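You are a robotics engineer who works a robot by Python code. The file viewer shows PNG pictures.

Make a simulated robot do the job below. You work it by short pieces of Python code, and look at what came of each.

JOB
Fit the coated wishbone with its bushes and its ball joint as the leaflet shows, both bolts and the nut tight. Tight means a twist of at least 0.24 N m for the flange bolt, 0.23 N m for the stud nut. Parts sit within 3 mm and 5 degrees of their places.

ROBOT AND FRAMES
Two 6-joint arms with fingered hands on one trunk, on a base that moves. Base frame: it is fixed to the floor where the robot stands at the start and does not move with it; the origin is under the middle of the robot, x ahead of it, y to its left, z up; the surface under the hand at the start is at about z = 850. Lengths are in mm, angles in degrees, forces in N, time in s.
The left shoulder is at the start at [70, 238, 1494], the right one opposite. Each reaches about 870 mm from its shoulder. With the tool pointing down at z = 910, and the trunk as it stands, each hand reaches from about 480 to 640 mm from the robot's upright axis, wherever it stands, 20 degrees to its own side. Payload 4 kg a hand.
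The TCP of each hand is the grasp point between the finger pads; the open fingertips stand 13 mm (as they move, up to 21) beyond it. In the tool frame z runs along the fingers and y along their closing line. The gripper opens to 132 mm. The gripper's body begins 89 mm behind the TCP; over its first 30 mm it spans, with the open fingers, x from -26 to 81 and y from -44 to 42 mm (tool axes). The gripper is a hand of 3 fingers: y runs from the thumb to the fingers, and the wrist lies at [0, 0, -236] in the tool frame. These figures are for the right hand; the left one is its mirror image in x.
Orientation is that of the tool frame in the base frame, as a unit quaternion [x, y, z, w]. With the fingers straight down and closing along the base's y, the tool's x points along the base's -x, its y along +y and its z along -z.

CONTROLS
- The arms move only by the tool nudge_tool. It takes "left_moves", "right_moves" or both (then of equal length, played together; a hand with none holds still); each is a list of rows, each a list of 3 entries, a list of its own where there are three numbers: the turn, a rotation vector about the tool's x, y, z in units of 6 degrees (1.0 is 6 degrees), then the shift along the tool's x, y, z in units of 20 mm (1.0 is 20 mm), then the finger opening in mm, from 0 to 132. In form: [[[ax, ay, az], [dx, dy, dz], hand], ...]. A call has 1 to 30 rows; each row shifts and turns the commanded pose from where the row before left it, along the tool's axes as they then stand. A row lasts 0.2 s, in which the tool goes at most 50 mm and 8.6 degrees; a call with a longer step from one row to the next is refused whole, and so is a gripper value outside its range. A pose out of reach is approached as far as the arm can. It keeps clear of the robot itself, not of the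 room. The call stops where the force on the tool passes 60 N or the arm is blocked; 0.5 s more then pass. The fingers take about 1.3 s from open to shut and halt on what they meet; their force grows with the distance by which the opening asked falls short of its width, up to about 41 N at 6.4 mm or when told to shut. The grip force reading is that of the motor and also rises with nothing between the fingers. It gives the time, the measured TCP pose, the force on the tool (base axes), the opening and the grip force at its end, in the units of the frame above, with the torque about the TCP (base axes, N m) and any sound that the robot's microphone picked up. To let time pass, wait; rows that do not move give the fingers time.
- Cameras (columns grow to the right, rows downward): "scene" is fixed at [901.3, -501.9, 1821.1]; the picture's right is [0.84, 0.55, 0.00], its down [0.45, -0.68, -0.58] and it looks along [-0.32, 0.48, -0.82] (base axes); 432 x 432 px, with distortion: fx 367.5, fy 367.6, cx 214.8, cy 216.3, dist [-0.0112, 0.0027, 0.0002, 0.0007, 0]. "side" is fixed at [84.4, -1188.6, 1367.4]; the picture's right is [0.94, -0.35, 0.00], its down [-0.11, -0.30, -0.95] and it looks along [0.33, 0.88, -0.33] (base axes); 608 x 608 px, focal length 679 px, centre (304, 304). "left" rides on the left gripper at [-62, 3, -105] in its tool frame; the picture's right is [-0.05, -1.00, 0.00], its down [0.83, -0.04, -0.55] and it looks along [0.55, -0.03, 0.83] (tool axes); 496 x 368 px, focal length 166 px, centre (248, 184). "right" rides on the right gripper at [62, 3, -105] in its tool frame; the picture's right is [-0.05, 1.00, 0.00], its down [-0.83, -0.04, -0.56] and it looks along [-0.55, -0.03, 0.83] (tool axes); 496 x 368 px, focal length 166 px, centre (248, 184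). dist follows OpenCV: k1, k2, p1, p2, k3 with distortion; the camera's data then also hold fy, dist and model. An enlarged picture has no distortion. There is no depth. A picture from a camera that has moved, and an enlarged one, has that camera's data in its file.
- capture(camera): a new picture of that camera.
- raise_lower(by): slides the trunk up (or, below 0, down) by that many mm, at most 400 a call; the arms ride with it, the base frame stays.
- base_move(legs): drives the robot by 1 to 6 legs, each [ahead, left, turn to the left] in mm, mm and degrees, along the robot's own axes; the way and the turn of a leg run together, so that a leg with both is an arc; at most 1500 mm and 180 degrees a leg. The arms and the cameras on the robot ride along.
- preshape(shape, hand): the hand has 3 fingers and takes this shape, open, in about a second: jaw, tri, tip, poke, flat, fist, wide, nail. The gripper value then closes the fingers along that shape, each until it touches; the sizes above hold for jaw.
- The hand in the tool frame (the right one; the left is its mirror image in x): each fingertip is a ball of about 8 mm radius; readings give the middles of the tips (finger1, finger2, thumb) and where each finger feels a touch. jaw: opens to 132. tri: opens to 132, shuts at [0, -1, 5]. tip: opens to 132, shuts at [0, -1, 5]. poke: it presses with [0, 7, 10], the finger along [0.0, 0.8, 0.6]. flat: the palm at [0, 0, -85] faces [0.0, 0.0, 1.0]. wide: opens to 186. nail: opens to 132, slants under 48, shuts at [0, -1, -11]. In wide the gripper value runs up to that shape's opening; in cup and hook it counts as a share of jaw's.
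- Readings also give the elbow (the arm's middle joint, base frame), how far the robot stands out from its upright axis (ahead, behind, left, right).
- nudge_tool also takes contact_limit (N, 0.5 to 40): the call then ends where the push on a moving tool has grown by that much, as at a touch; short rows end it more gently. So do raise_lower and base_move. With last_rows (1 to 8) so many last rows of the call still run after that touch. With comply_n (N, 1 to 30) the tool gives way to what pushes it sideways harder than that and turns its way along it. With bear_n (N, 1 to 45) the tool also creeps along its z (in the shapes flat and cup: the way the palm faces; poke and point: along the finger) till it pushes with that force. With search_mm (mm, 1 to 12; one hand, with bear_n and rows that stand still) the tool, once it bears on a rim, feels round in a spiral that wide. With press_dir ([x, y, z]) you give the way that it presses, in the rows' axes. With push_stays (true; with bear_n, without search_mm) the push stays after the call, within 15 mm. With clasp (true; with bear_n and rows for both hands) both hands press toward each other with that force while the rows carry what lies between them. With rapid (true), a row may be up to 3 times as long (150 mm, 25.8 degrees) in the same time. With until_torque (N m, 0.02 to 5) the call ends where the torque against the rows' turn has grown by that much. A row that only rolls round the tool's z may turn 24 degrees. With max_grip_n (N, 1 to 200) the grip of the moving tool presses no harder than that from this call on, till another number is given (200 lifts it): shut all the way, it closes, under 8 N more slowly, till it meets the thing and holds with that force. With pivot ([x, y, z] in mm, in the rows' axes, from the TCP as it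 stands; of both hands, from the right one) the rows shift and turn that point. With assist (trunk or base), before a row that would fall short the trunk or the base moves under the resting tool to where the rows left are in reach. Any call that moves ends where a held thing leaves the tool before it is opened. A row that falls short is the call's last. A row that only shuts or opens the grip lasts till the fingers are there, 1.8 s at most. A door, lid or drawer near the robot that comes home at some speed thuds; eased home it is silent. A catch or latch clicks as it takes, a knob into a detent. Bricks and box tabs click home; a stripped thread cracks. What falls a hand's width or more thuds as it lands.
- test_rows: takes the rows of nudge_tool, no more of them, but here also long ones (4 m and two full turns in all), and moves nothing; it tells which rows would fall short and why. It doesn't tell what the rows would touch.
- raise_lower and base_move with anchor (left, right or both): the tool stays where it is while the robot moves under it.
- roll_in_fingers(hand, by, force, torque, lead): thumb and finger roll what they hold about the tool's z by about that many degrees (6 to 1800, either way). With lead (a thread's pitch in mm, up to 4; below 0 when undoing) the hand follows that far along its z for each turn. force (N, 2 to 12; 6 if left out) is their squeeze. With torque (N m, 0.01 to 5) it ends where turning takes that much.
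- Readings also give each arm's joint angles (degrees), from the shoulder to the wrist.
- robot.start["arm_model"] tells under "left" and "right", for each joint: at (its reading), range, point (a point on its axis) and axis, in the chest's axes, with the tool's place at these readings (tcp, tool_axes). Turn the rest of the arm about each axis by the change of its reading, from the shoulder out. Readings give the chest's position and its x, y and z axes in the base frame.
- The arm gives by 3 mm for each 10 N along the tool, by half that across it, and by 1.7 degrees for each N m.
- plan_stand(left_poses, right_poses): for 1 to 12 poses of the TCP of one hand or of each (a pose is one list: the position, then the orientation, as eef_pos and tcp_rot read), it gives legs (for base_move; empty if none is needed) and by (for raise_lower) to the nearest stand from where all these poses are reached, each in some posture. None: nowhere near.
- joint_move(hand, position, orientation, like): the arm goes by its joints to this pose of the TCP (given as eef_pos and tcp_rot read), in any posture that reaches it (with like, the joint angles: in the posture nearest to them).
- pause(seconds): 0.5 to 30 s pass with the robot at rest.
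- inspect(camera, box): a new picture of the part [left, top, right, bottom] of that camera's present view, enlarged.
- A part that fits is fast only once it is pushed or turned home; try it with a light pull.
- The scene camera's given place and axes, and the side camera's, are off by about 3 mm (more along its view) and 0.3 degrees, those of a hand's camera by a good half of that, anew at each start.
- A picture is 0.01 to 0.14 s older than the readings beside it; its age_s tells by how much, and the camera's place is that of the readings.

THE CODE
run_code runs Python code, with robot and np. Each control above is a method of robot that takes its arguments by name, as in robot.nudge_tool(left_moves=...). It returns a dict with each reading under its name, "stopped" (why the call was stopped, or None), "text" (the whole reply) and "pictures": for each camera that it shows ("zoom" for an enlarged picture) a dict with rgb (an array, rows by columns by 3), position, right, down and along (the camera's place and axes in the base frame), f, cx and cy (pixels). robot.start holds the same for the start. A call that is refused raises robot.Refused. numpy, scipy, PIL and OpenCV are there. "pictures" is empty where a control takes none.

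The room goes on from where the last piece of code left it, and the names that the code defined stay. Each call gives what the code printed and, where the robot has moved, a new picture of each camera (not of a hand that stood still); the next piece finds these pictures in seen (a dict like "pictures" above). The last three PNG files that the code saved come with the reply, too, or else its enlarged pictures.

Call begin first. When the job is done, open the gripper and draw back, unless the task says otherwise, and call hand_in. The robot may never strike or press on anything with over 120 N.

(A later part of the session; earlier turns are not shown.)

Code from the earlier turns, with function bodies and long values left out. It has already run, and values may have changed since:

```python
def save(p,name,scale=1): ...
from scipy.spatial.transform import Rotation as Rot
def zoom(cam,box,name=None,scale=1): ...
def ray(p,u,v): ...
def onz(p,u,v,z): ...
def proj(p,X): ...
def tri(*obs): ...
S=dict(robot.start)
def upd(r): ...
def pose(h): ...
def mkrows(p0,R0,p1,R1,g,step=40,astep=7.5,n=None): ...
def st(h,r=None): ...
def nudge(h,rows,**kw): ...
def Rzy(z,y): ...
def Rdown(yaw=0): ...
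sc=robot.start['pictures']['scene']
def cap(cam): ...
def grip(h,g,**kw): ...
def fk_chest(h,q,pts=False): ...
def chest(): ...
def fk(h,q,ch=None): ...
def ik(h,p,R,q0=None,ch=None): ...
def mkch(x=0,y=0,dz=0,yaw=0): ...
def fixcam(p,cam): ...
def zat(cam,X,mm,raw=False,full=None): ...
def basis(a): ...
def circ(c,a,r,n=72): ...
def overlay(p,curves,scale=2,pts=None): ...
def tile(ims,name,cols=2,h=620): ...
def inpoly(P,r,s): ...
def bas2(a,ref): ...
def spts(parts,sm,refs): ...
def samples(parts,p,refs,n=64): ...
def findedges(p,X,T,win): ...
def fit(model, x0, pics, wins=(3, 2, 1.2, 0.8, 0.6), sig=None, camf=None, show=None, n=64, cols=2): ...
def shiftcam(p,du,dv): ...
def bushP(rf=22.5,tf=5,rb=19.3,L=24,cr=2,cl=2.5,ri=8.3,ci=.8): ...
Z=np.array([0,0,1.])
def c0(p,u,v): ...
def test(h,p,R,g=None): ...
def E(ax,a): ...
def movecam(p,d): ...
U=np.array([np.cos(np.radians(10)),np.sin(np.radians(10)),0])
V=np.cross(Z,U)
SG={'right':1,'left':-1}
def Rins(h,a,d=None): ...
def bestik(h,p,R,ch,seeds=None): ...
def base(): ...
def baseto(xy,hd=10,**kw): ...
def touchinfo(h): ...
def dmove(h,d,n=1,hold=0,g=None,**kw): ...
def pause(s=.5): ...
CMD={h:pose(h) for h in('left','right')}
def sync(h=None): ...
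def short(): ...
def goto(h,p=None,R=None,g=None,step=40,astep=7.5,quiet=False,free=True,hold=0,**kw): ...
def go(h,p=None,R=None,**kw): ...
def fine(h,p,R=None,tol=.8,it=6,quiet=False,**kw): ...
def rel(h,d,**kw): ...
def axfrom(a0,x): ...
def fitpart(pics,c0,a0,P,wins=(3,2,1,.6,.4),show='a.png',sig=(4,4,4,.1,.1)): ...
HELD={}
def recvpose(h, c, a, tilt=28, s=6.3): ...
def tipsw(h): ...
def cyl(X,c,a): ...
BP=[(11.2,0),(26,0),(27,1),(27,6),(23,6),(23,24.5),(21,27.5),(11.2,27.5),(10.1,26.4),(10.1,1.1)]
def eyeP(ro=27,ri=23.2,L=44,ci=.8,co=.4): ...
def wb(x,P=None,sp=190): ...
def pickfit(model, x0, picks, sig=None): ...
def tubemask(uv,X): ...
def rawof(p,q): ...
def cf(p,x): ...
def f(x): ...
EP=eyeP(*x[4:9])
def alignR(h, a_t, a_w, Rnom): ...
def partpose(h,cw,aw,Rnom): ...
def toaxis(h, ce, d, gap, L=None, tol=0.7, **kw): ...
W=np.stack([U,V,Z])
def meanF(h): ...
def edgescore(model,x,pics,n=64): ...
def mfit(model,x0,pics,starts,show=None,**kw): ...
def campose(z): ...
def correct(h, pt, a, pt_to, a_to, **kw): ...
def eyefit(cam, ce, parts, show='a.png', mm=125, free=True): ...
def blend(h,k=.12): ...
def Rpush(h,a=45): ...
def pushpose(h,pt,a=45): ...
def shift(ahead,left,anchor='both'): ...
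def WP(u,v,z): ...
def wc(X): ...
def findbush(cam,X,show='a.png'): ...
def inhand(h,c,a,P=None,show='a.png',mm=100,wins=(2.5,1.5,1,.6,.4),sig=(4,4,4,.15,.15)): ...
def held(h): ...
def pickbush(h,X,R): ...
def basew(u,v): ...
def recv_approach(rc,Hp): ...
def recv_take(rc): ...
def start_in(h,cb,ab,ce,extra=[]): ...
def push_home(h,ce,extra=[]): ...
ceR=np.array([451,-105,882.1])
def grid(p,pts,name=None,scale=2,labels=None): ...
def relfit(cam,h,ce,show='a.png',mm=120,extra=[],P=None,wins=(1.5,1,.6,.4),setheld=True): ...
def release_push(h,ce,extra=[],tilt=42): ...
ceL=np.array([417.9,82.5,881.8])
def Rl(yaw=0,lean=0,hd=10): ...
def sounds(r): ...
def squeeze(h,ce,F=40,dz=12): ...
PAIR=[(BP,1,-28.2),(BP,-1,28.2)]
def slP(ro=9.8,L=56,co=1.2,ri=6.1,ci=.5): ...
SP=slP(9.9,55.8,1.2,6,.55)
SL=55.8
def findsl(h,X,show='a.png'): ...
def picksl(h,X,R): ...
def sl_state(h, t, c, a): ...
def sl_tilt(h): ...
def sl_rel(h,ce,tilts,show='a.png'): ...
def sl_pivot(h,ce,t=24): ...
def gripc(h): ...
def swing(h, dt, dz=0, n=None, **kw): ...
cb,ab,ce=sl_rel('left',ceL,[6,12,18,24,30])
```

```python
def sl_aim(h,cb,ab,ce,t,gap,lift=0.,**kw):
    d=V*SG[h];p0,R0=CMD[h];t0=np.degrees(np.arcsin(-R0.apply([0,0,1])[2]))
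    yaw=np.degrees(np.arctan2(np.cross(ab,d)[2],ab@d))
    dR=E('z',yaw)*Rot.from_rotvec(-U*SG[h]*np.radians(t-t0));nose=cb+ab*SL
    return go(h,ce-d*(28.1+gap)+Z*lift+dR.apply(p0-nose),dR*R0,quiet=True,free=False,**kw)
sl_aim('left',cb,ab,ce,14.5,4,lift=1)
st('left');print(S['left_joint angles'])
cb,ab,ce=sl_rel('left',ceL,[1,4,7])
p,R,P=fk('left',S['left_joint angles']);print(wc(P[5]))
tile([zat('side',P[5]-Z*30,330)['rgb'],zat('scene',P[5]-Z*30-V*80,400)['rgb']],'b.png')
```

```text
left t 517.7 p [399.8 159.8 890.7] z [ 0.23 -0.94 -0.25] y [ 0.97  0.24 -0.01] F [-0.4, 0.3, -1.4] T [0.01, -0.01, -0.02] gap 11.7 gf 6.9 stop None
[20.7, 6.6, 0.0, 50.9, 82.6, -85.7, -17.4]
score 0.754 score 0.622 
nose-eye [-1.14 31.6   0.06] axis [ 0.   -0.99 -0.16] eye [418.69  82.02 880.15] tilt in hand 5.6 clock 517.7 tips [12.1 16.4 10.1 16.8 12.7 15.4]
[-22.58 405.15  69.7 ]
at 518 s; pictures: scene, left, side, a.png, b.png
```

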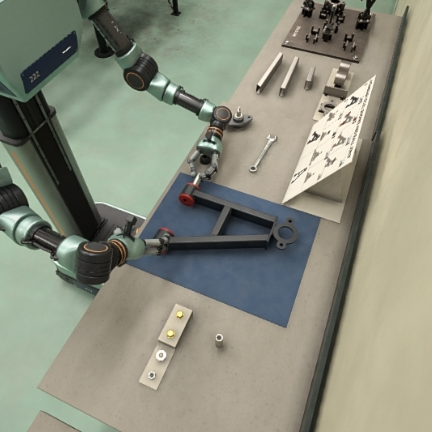

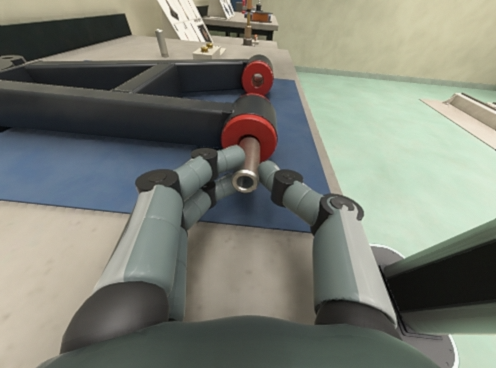

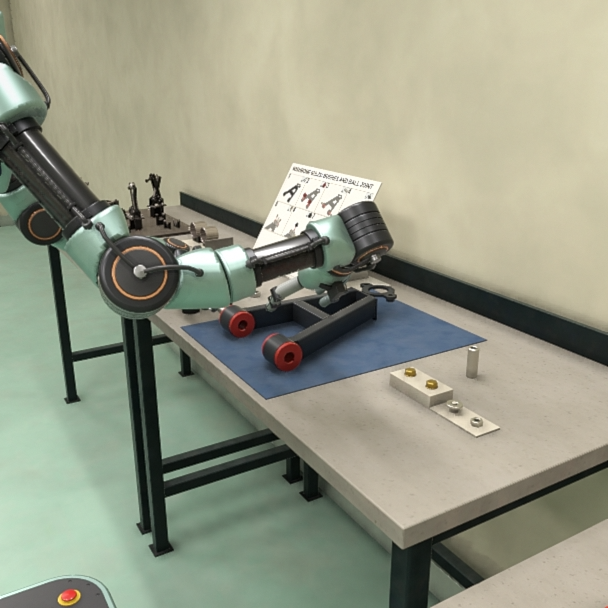

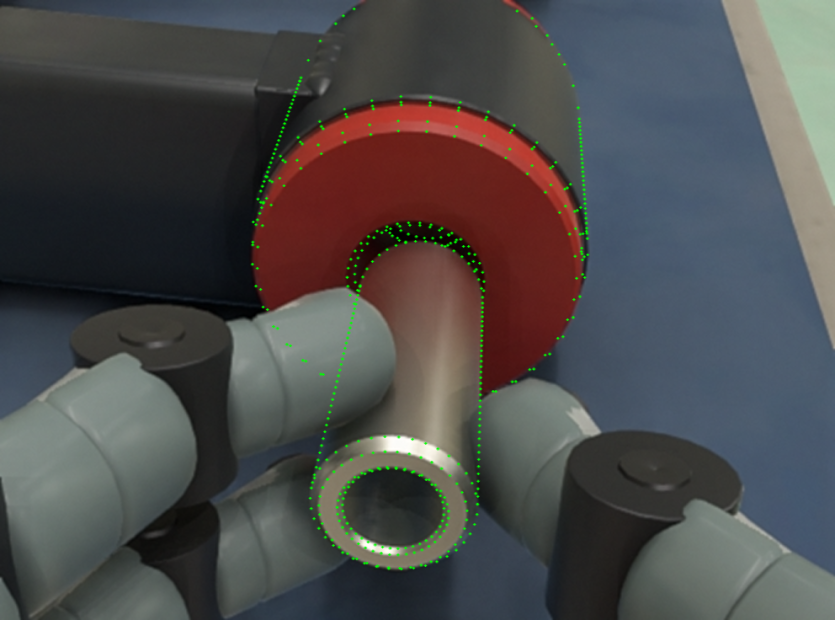

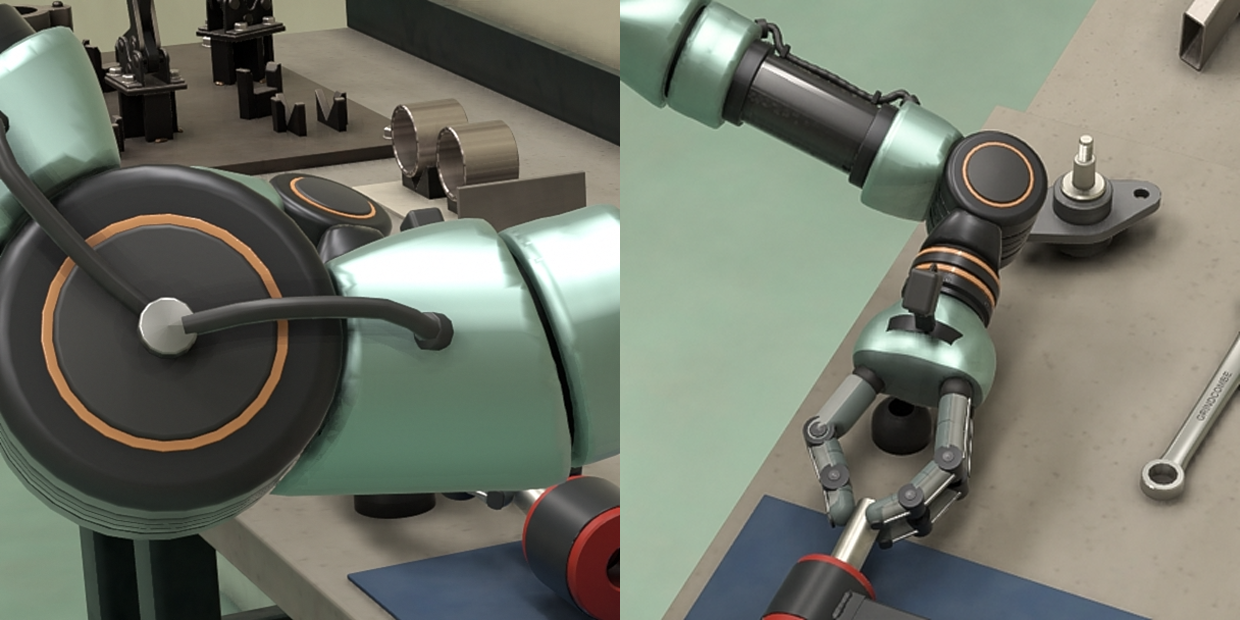

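```python
def sl_insert(h,cb,ab,ce,t=11.5,depth=26):
    d=V*SG[h];t0=np.degrees(np.arcsin(-CMD[h][1].apply([0,0,1])[2]))
    droop=np.degrees(np.arcsin(-ab[2]))-(t0-t);print('droop',droop)
    sl_aim(h,cb,ab,ce,t,1.5,lift=.4)
    p0=CMD[h][0].copy();dz=44*np.sin(np.radians(droop))
    for dep,f in[(2.5,0),(4.5,.45),(7,.9),(11,1),(16,1),(21,1),(depth,1)]:
        r=go(h,p0+d*(1.5+dep)-Z*dz*f,quiet=True,free=False,contact_limit=4.5,step=3,hold=2)
        F=W@np.array(S.get(h+'_mean force'));print(dep,F,r['stopped'],sounds(r))
        if r['stopped'] or F[1]*SG[h]<-4: break
    return dep
dep=sl_insert('left',cb,ab,ce)
cb,ab,ce=sl_rel('left',ceL,[5,8,11]);touchinfo('left')
```

```text
droop 5.944804312046566
2.5 [-0.25  0.1  -0.54] None []
4.5 [-0.22  0.22 -0.71] None []
7 [ 0.05  0.37 -0.49] None []
11 [-0.32  0.14 -0.39] None []
16 [ 0.07  0.69 -0.46] None []
21 [ 0.25  0.14 -0.08] None []
26 [-0.22 -0.22 -0.46] None []
score 0.62 score 0.573 
nose-eye [-0.15  2.77 -0.72] axis [-0.02 -1.   -0.02] eye [418.89  83.21 880.89] tilt in hand 10.6 clock 525.2 tips [13.8 15.5  9.1 16.8 13.1 15.5]
['left_fingertips: [[-11.7, 11.3, 4.9], [11.2, 15.1, 4.7], [0.4, -13.8, 4.4]]', 'left_touch: [[-6.4, 7.1, 4.8], [8.2, 9.3, 4.2], [1.4, -7.2, 3.6]]'] []
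at 525 s; pictures: scene, left, side, a.png
```

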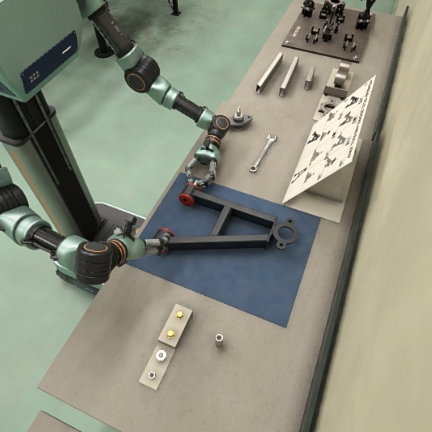

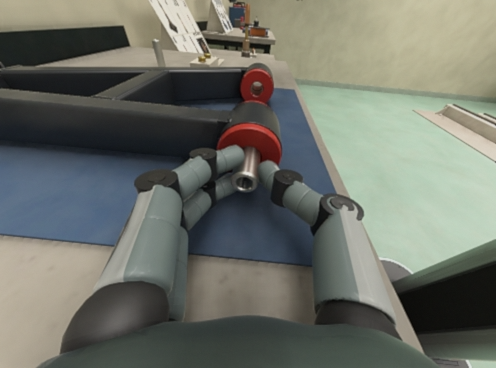

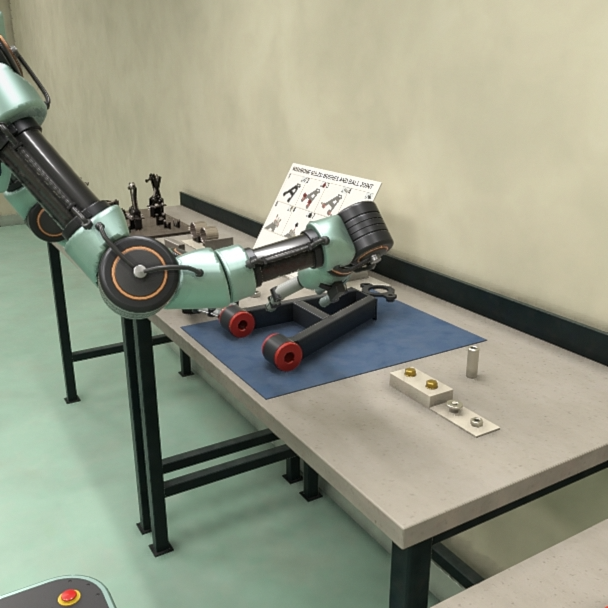

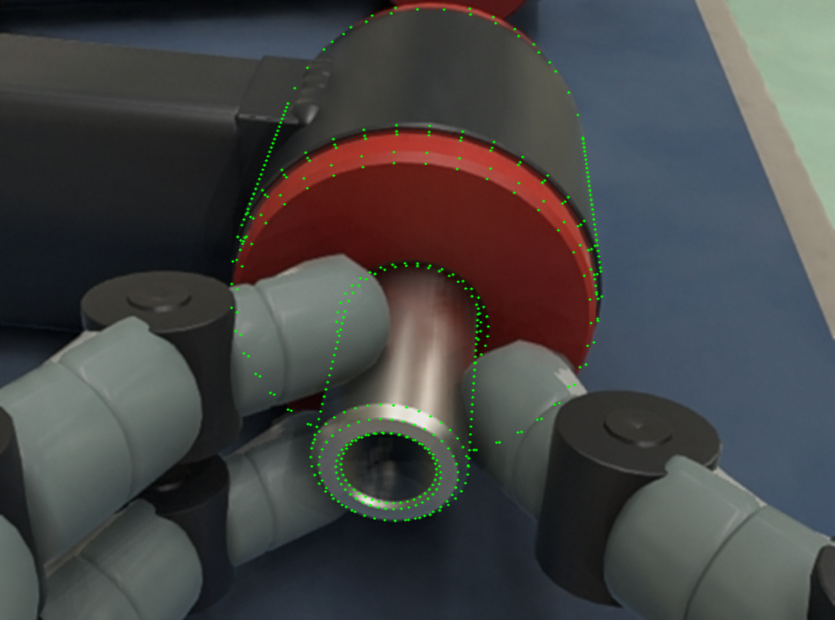

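```python
def sl_finish(h,ce,more=7):
    d=V*SG[h];p0=CMD[h][0].copy()
    for s in(3.5,more):
        r=go(h,p0+d*s,quiet=True,free=False,contact_limit=4.5,step=2,hold=2);print(s,W@np.array(S.get(h+'_mean force')),r['stopped'])
        if r['stopped']: break
    grip(h,36);rel(h,-d*22+Z*8,quiet=True,step=12)
    go(h,CMD[h][0]+Z*50,Rins(h,30),quiet=True,g=64);pause()
    x=eyefit(h,ce,[(SP,SG[h],-SG[h]*(28.1+SL-26-more))]+PAIR,show='a.png',mm=140)
    p,R=pushpose(h,ce-d*(abs(x[4])+8+7),42)
    go(h,p+Z*50,R,quiet=True);print(S[h+'_joint angles'],test(h,p+d*35,R))
    go(h,p,R,step=15,contact_limit=4,quiet=True)
    if S['stopped']: raise Exception(S['stopped'])
    pause();x=eyefit(h,ce,[(SP,SG[h],x[4])]+PAIR,show='b.png',mm=140)
    z=cap(h);z['cam']=h;pc,Rc=campose(fixcam(z,h));t=(pc+Rc.apply(S[h+'_fingertips'])-x[:3])@W.T;print(t)
    return x,t
x,t=sl_finish('left',ceL)
```

```text
3.5 [-0.34 -0.39 -0.03] None
7 [ 0.05  0.36 -0.14] None
score 0.729 eye [418.    82.23 881.73] yaw -0.18 parts [[51.176, 0.012, 0.018], [-27.825, -0.019, 0.019], [27.678, 0.002, 0.008]]
[19.8, -3.8, 0.0, 84.3, 45.2, -98.9, 101.2] (True, 'every row is in reach')
score 0.647 eye [418.26  83.77 881.44] yaw -1.15 parts [[50.726, 0.03, 0.027], [-25.973, -0.009, -0.01], [27.174, 0.029, 0.012]]
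[[ 11.75  66.98  -1.58]
 [-11.55  66.89  -0.48]
 [  0.43  12.96  59.77]]
at 537 s; pictures: scene, left, side, a.png, b.png
```

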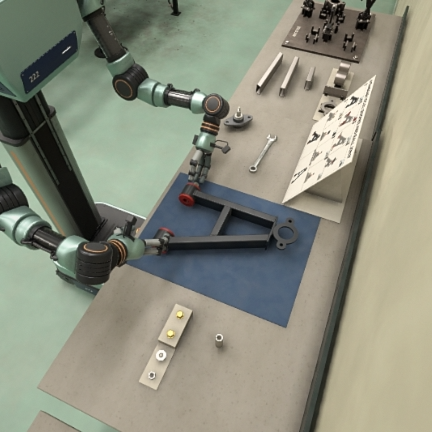

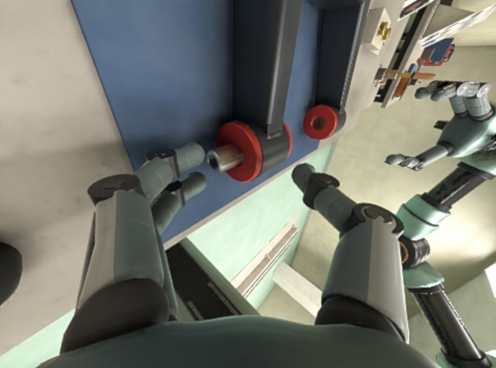

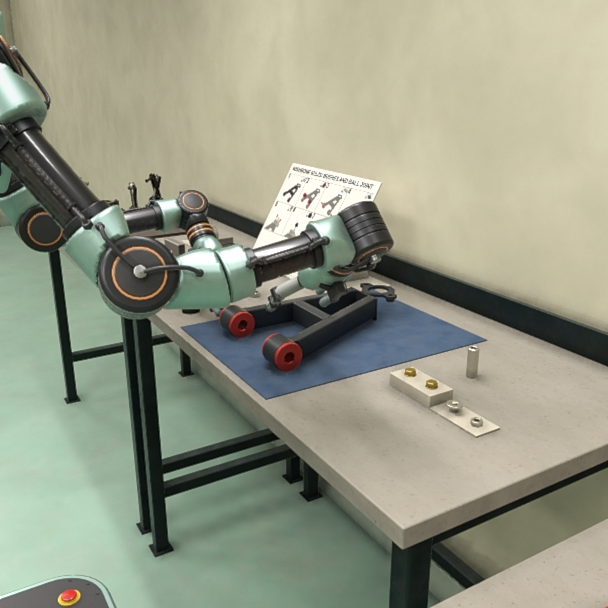

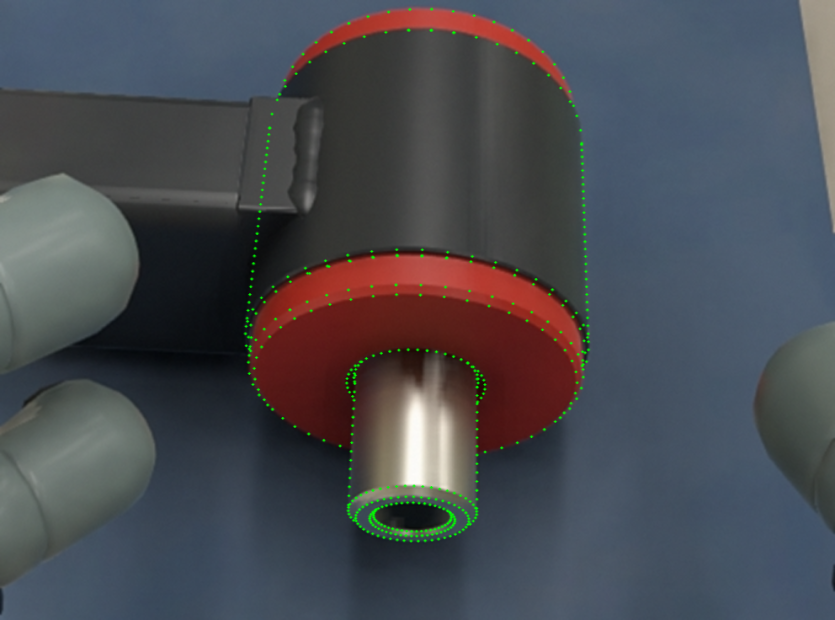

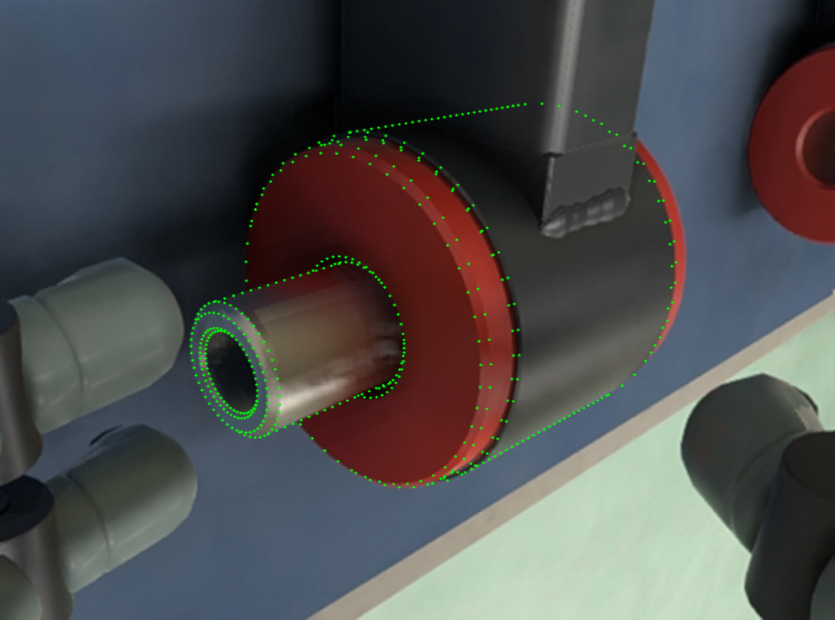

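```python
def sl_push(h,ce,t):
    d=V*SG[h];m=t[:2].mean(0);p0=CMD[h][0]-U*m[0]-Z*(m[2]+.3);s0=abs(m[1])-35.5
    go(h,p0,quiet=True,free=False)
    for s in list(np.arange(8,s0-2,5))+list(np.arange(s0-2,s0+9,1.5)):
        r=go(h,p0+d*s,quiet=True,free=False,contact_limit=7,step=2.5,hold=3)
        F=W@np.array(S.get(h+'_mean force'));print(round(s-s0,1),((tipsw(h)-ce)@W.T)[:2].mean(0),F,r['stopped'],sounds(r))
        if r['stopped'] or F[1]*SG[h]<-5: break
    touchinfo(h)
    rel(h,-d*12,quiet=True,free=False);rel(h,-d*12+Z*25,quiet=True);pause()
    return eyefit(h,ce,[(SP,SG[h],-SG[h]*28)]+PAIR,show='a.png',mm=130)
sl_push('left',ceL,t)
x=eyefit('right',ceL,[(SP,1,-28)]+PAIR,show='b.png',mm=100)
```

```text
-23.4 [-0.23 59.38  0.15] [ 0.03  0.15 -0.19] None []
-18.4 [ 0.47 53.57  1.05] [ 0.13 -0.2  -0.05] None []
-13.4 [-0.52 48.57 -0.15] [ 0.17  0.07 -0.02] None []
-8.4 [-0.77 43.13 -0.05] [-0.17  0.1   0.09] None []
-3.4 [-0.2  38.86 -0.65] [0.17 0.34 0.26] None []
-2.0 [-1.63 38.2  -1.05] [0.21 0.36 0.06] None []
-0.5 [ 0.43 35.51 -0.85] [0.1  0.54 0.06] None []
1.0 [ 0.37 35.17  0.75] [-0.16  0.95  0.34] None []
2.5 [-0.09 34.5  -1.87] [0.04 2.69 0.57] None []
4.0 [-1.37 34.08 -1.51] [-0.23  4.33  0.69] None []
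5.5 [-1.6  33.68 -0.86] [-0.37  5.86  0.95] None []
['left_fingertips: [[-11.3, 40.9, 5.2], [12.3, 39.4, 4.8], [-0.3, -41.4, 4.7]]', 'left_touch: [[-12.6, 37.8, 11.3], [12.5, 36.1, 10.0], -]'] []
score 0.556 eye [418.32  82.88 882.12] yaw -0.42 parts [[27.719, -0.025, 0.012], [-27.95, 0.006, 0.014], [27.202, 0.015, 0.014]]
score 0.578 eye [418.24  78.04 882.31] yaw 0.19 parts [[-26.252, -0.021, -0.081], [-27.371, -0.001, 0.008], [27.863, -0.011, 0.005]]
at 553 s; pictures: scene, left, side, a.png, b.png
```

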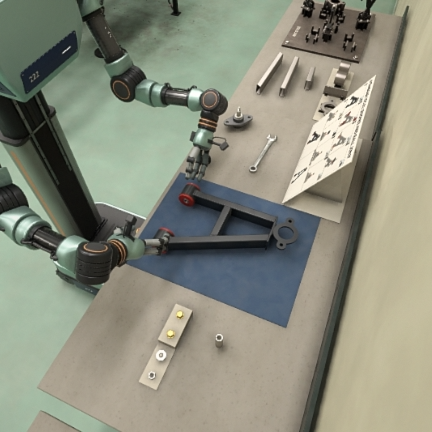

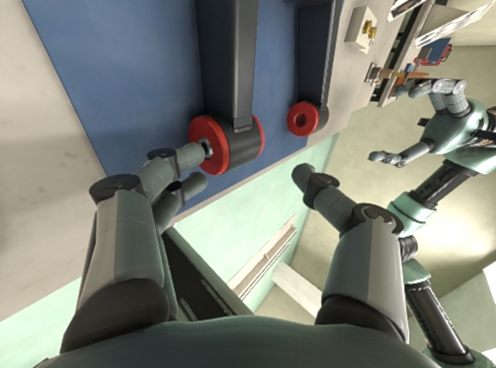

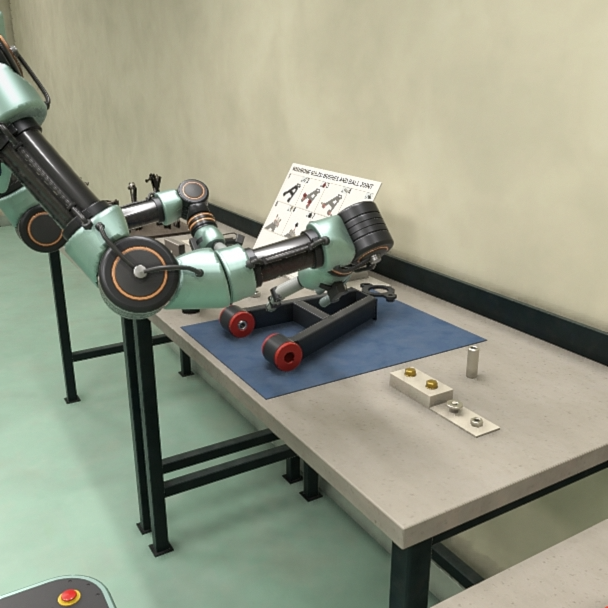

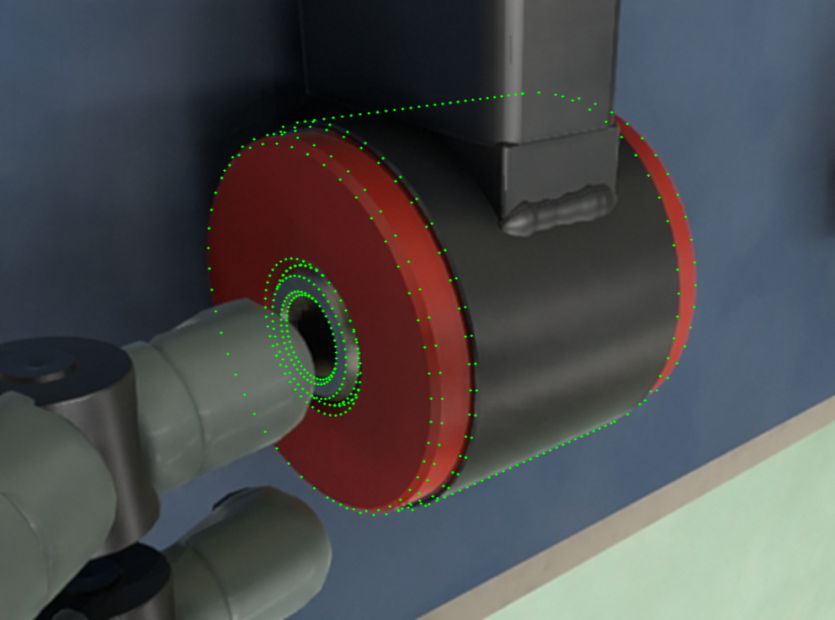

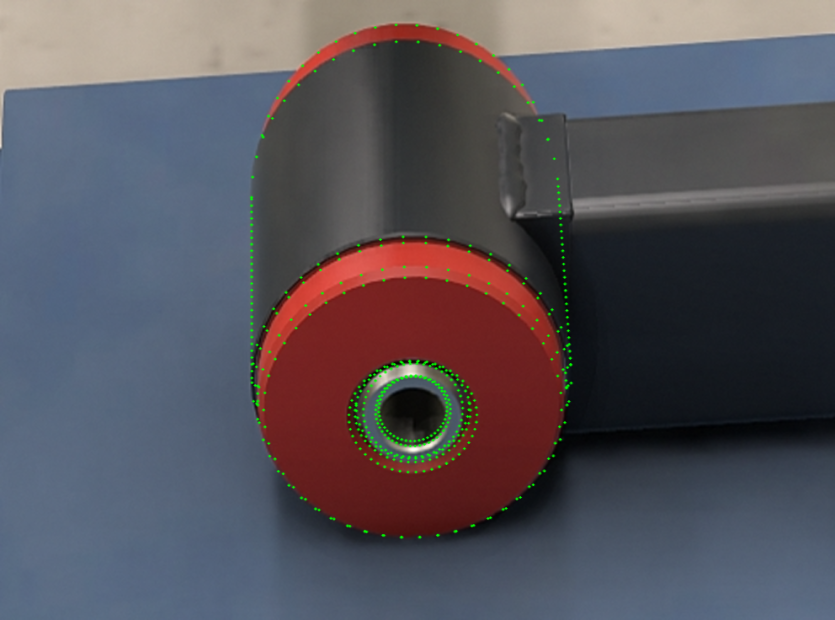

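```python
go('left',WP(-10,230,120),Rins('left',40),quiet=True)
go('right',WP(0,-160,110),Rl(45,25),quiet=True,g=50)
basew(-320,-50);print(wc(pose('left')[0]),wc(pose('right')[0]))
SRp=onz(sc,219,337,905)*[1,1,0]+Z*850.3+[1,-3,0];print(SRp)
RS2=Rl(0,20)
go('right',SRp+Z*110,RS2);print(S['right_joint angles'])
pause();SRp=findsl('right',SRp)
```

```text
Traceback (most recent call last):
  File "code76", line 3, in <module>
    go('right',WP(0,-160,110),Rl(45,25),quiet=True,g=50)
    ~~^^^^^^^^^^^^^^^^^^^^^^^^^^^^^^^^^^^^^^^^^^^^^^^^^^
  File "code22", line 29, in go
    if not ok: raise Exception(t)
               ^^^^^^^^^^^^^^^^^^
Exception: right hand would fall short: row 7, 8, 9, 10, 12, 14 (row 7: joint 5 at its end (1 is at the shoulder); short by 2.0 mm and 7.0 degrees; another posture of the arm reaches the last pose; with assist the robot looks for a place from which the rows are in reach)
at 556 s; pictures: scene, left, side
```

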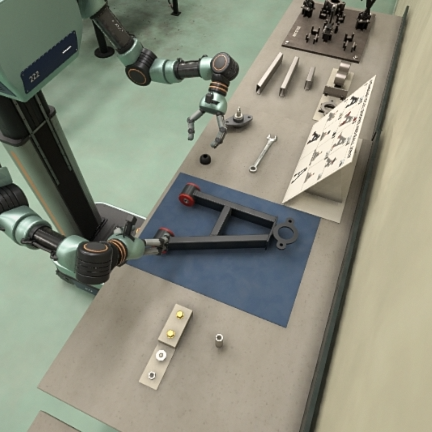

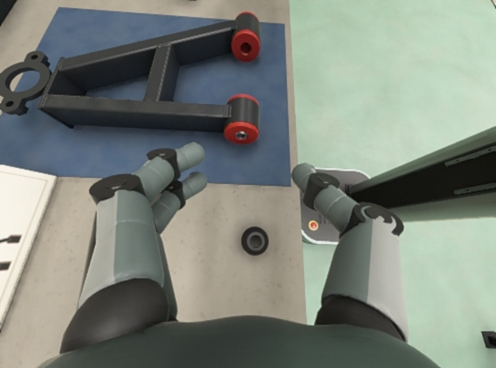

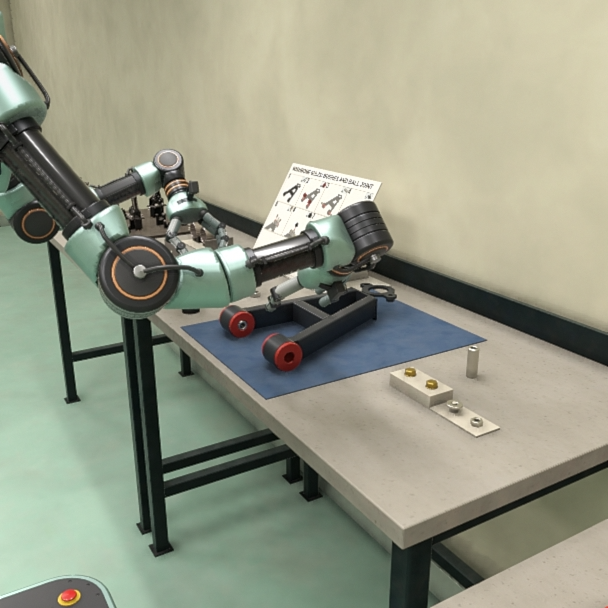

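```python
go('right',WP(0,-160,110),Rl(-45,28),quiet=True,g=50)
basew(-320,-50);print(wc(pose('left')[0]),wc(pose('right')[0]))
SRp=onz(sc,219,337,905)*[1,1,0]+Z*850.3+[1,-3,0];print(SRp)
RS2=Rl(0,20)
go('right',SRp+Z*110,RS2);print(S['right_joint angles'])
pause();SRp=findsl('right',SRp)
```

```text
base [133.0, -116.5, 10.1] None [132.5, -117.0, 1365.0]
[193.99  74.55 118.2 ] [ 207.54 -314.52  111.7 ]
[ 756.14 -262.74  850.3 ]
right t 563.6 p [ 756.6 -263.4  959.8] z [ 0.34  0.07 -0.94] y [-0.18  0.98  0.01] F [0.1, -0.4, -0.2] T [0.01, -0.01, -0.02] gap 49.5 gf 0.1 stop None
   err [ 0.46 -0.66 -0.5 ] 0.35
[20.4, 2.8, 0.0, 94.9, 3.0, -95.0, -89.7]
score 0.733 [ 754.1  -264.09  851.01] in cmd frame [ 753.31 -263.57  850.07]
at 564 s; pictures: scene, right, left, side, a.png
```

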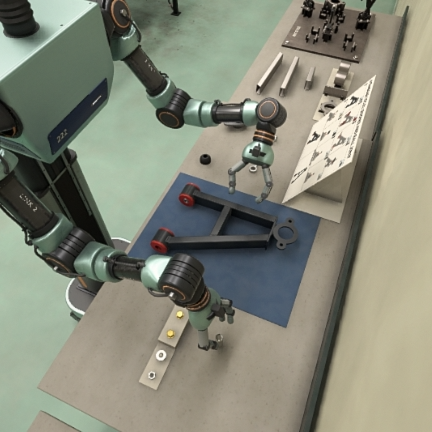

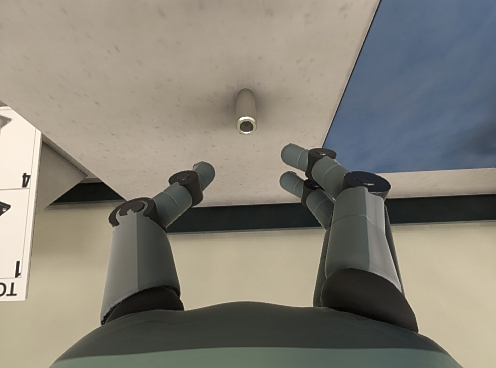

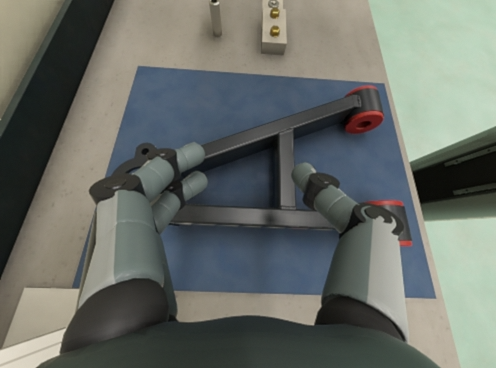

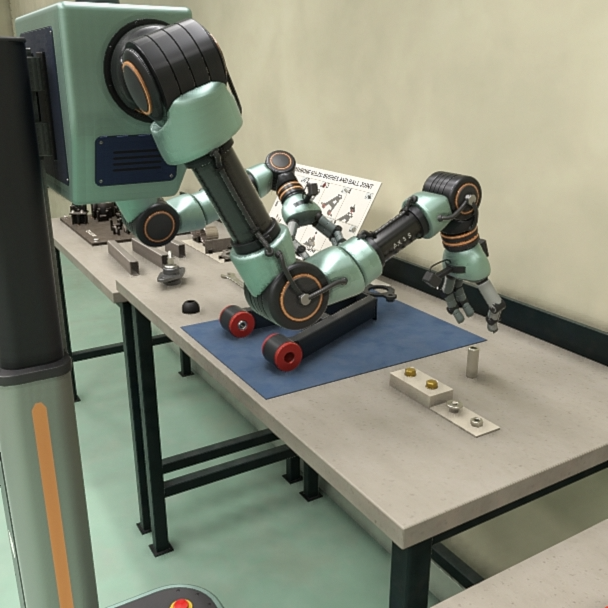

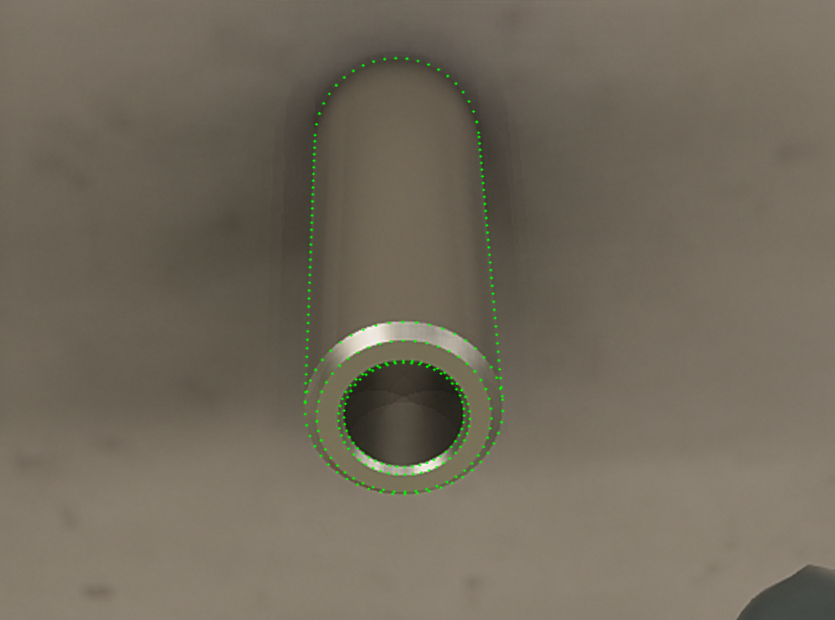

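```python
def picksl(h,X,R):
    tgt=lambda X:X+Z*(SL-13)-R.apply([0,2.0,4.6])
    go(h,tgt(X)+Z*35,R,g=40,quiet=True);pause()
    X=findsl(h,X,None)
    go(h,tgt(X),R,step=12,contact_limit=3,quiet=True,free=False);pause()
    if S['stopped']: raise Exception(S['stopped'])
    X=findsl(h,X,None)
    go(h,tgt(X),R,quiet=True,free=False)
    grip(h,28)
    grip(h,0,max_grip_n=7);pause();touchinfo(h);st(h)
    c0=R.inv().apply(X+Z*SL-CMD[h][0]);a0=R.inv().apply(-Z)
    rel(h,Z*45,step=15,quiet=True);touchinfo(h)
    inhand(h,c0,a0,P=SP,show='b.png',wins=(2,1,.6,.4))
picksl('right',np.array([753.8,-263.8,850.3]),RS2)
go('right',WP(230,-260,90),Rl(-45,28),quiet=True)
basew(-520,-50)
go('right',WP(10,-200,70),Rins('right',40),quiet=True)
go('right',ceR-V*(28+12+48)+Z*22,Rins('right',16),quiet=True);print(S['right_joint angles'])
cb,ab,ce=sl_rel('right',ceR,[0,5,10,15,20])
```

```text
score 0.757 [ 753.52 -262.52  851.07] in cmd frame [ 753.17 -261.38  849.56]
score 0.802 [ 753.7  -262.84  850.2 ] in cmd frame [ 754.08 -261.76  849.82]
['right_fingertips: [[12.0, 14.0, 5.1], [-11.5, 13.2, 4.6], [-0.1, -14.2, 4.2]]', 'right_touch: [[7.8, 9.4, 5.6], [-7.6, 10.1, 2.9], [0.4, -7.5, 3.8]]'] []
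right t 571.9 p [ 751.7 -264.7  897. ] z [ 0.34  0.05 -0.94] y [-0.17  0.98 -0.01] F [0.4, -0.9, 0.5] T [0.01, 0.03, 0.01] gap 11.2 gf 7.1 stop None
['right_fingertips: [[12.0, 14.0, 5.1], [-11.5, 13.2, 4.6], [-0.1, -14.2, 4.2]]', 'right_touch: [[8.3, 10.0, 6.3], [-6.1, 10.3, 2.9], [1.2, -6.8, 4.2]]'] []
score 0.807 in hand [-2.06  3.45 -9.3 ] [ 0.25 -0.04  0.97] tips(s,r) [17.  15.  10.8 16.2 14.2 17.2] gap 11.1
base [-75.8, -155.0, 10.4] None [-73.6, -153.3, 1366.0]
[27.6, 12.4, 0.0, 42.6, 83.1, -93.5, -20.9]
score 0.806 score 0.718 
nose-eye [  3.66 -41.6   21.14] axis [-0.01  1.   -0.07] eye [ 451.88 -105.36  881.21] tilt in hand 12.3 clock 582.1 tips [16.2 15.1 11.8 16.4 14.3 15.9]
at 582 s; pictures: scene, right, left, side, b.png, a.png
```

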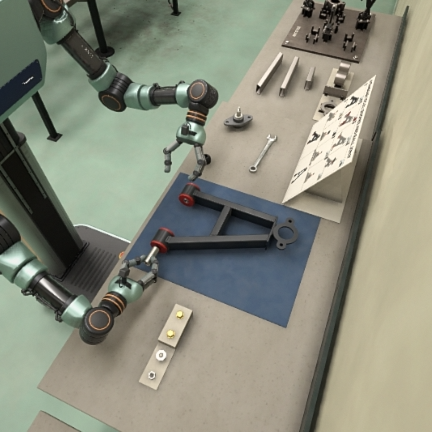

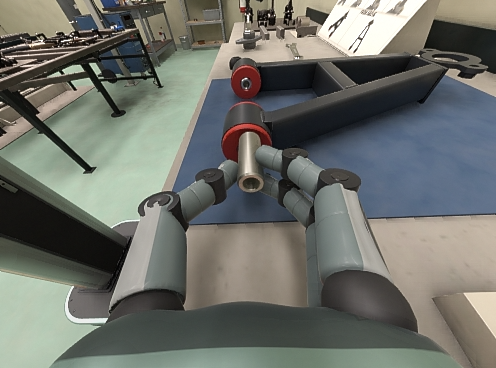

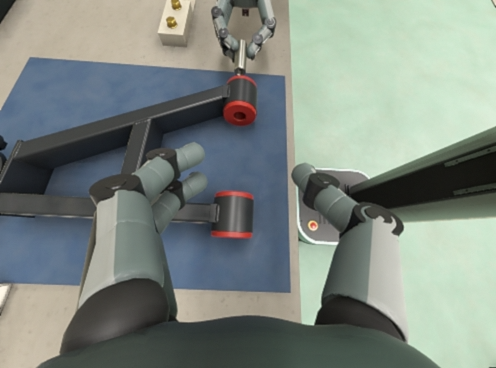

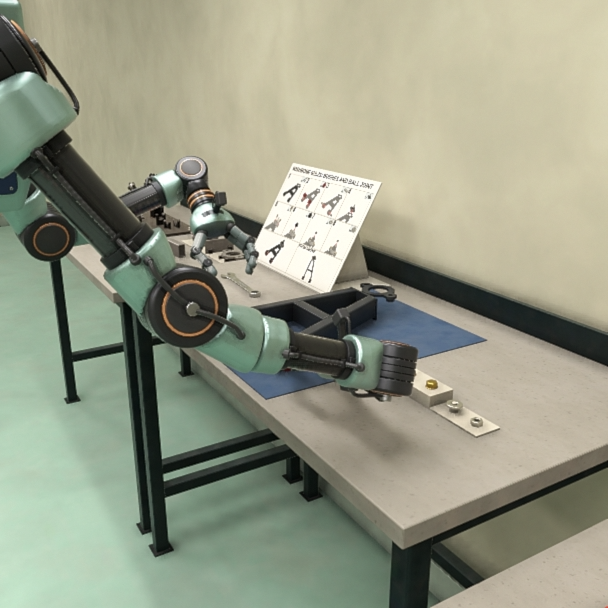

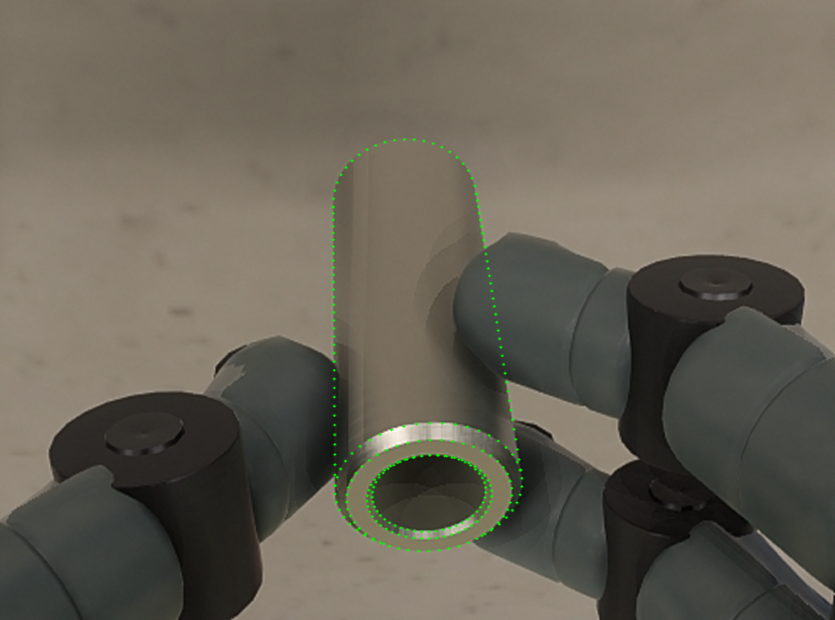

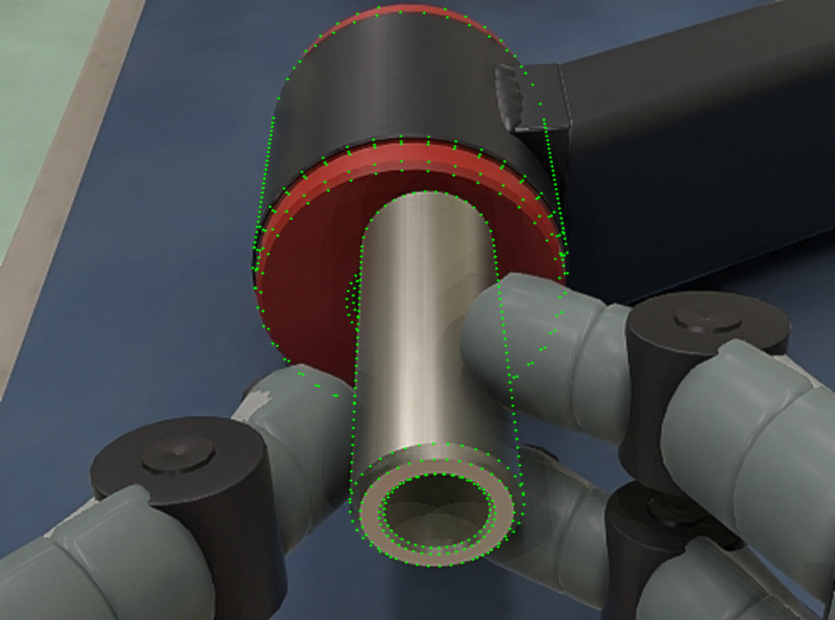

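```python
sl_aim('right',cb,ab,ce,14,4,lift=.5);pause()
cb,ab,ce=sl_rel('right',ceR,[9,12],show='b.png')
e=W@(cb+ab*SL-ce)
assert abs(e[0])<3 and abs(e[2])<3
dep=sl_insert('right',cb,ab,ce,t=13,depth=24)
cb,ab,ce=sl_rel('right',ceR,[10,13])
```

```text
score 0.808 score 0.691 
nose-eye [  0.   -31.14  -1.29] axis [ 0.01  1.   -0.03] eye [ 450.7  -106.73  882.02] tilt in hand 12.1 clock 583.3 tips [16.2 15.1 11.9 16.4 14.3 15.9]
droop 0.956814960850696
2.5 [ 0.04  0.12 -0.94] None []
4.5 [ 0.57 -1.07 -0.71] None []
7 [ 0.44 -0.49 -0.21] None []
11 [ 0.6  -0.4  -0.63] None []
16 [ 0.76 -0.8  -0.36] None []
21 [ 1.96 -1.38 -0.51] None []
24 [ 2.18 -2.06 -1.64] None []
score 0.696 score 0.675 
nose-eye [ 0.18 -6.85 -0.52] axis [ 0.02  1.   -0.04] eye [ 451.49 -105.9   881.82] tilt in hand 10.7 clock 591.3 tips [18.1 15.5 13.2 16.1 13.4 16.5]
at 591 s; pictures: scene, right, side, b.png, a.png
```

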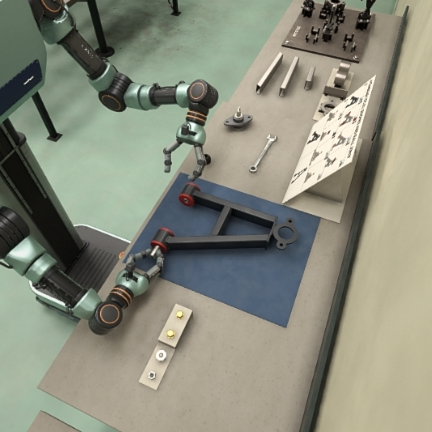

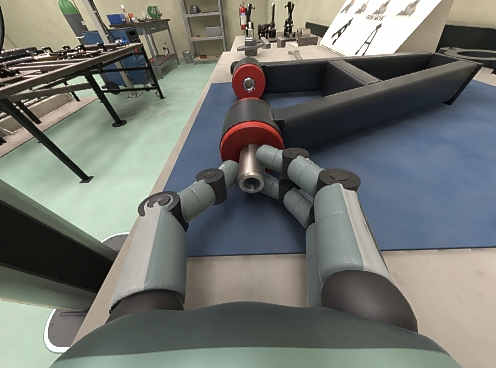

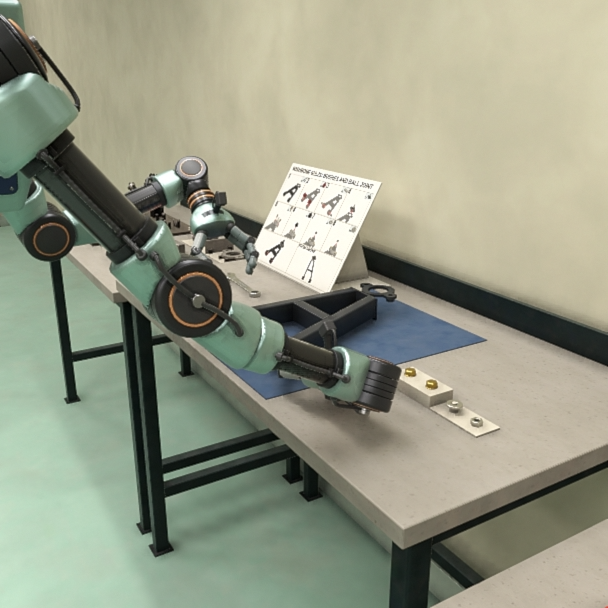

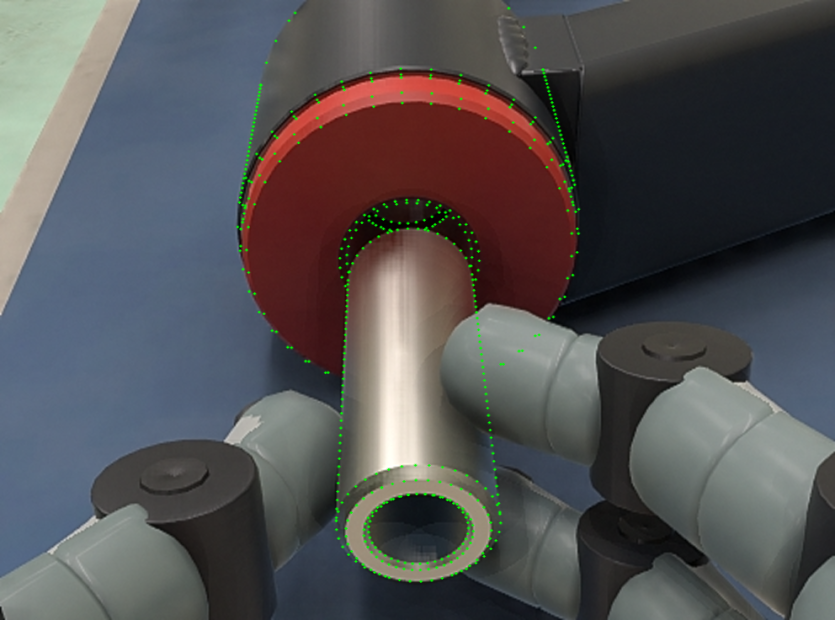

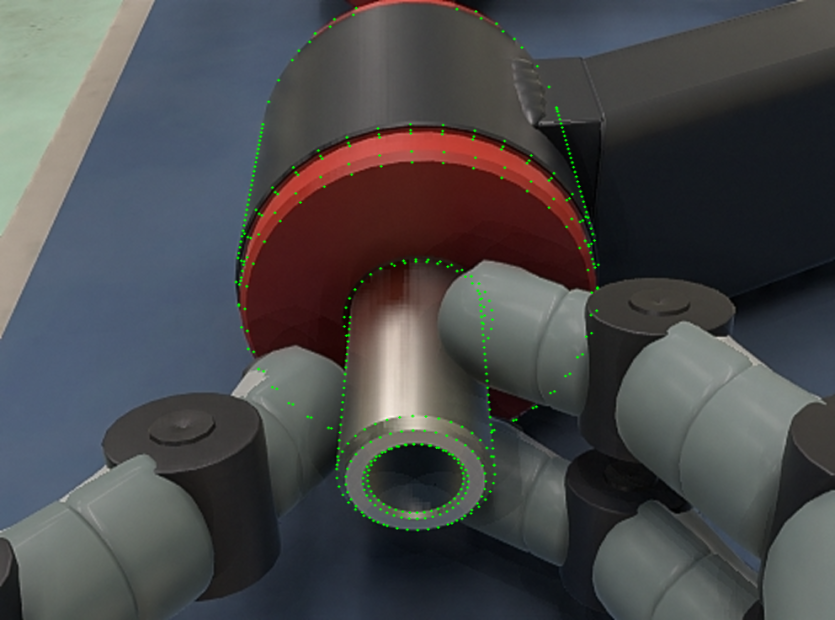

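```python
rel('right',U*.9-Z*.7,quiet=True,free=False,hold=2);print(W@S['right_mean force'])
def sl_finish(h,ce,more=7,dep=26):
    d=V*SG[h];p0=CMD[h][0].copy()
    for s in(more/2,more):
        r=go(h,p0+d*s,quiet=True,free=False,contact_limit=4.5,step=2,hold=2);print(s,W@np.array(S.get(h+'_mean force')),r['stopped'])
        if r['stopped']: break
    grip(h,36);rel(h,-d*22+Z*8,quiet=True,step=12)
    go(h,CMD[h][0]+Z*50,Rins(h,30),quiet=True,g=64);pause()
    x=eyefit(h,ce,[(SP,SG[h],-SG[h]*(28.1+SL-dep-more))]+PAIR,show='a.png',mm=140)
    p,R=pushpose(h,ce-d*(abs(x[4])+8+7),42)
    go(h,p+Z*50,R,quiet=True);print(S[h+'_joint angles'],test(h,p+d*35,R))
    go(h,p,R,step=15,contact_limit=4,quiet=True)
    if S['stopped']: raise Exception(S['stopped'])
    pause();x=eyefit(h,ce,[(SP,SG[h],x[4])]+PAIR,show='b.png',mm=140)
    z=cap(h);z['cam']=h;pc,Rc=campose(fixcam(z,h));t=(pc+Rc.apply(S[h+'_fingertips'])-x[:3])@W.T;print(t)
    return x,t
x,t=sl_finish('right',ceR,7,22)
```

```text
[ 0.74 -1.28 -1.14]
3.5 [ 0.75 -0.53 -0.91] None
7 [ 0.8  -2.17 -0.71] None
score 0.767 eye [ 451.33 -105.55  882.15] yaw 0.02 parts [[-55.647, 0.01, 0.031], [-27.626, 0.001, 0.004], [27.954, -0.006, 0.015]]
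[20.5, 4.7, 0.0, 83.4, 53.5, -99.2, 100.2] (True, 'every row is in reach')
score 0.666 eye [ 450.55 -107.71  882.22] yaw 0.51 parts [[-55.047, 0.015, 0.043], [-27.262, 0.008, 0.009], [28.343, -0.008, 0.003]]
[[ 11.18 -68.82   0.97]
 [-13.32 -68.5    1.42]
 [ -0.47 -15.11  61.23]]
at 605 s; pictures: scene, right, side, a.png, b.png
```

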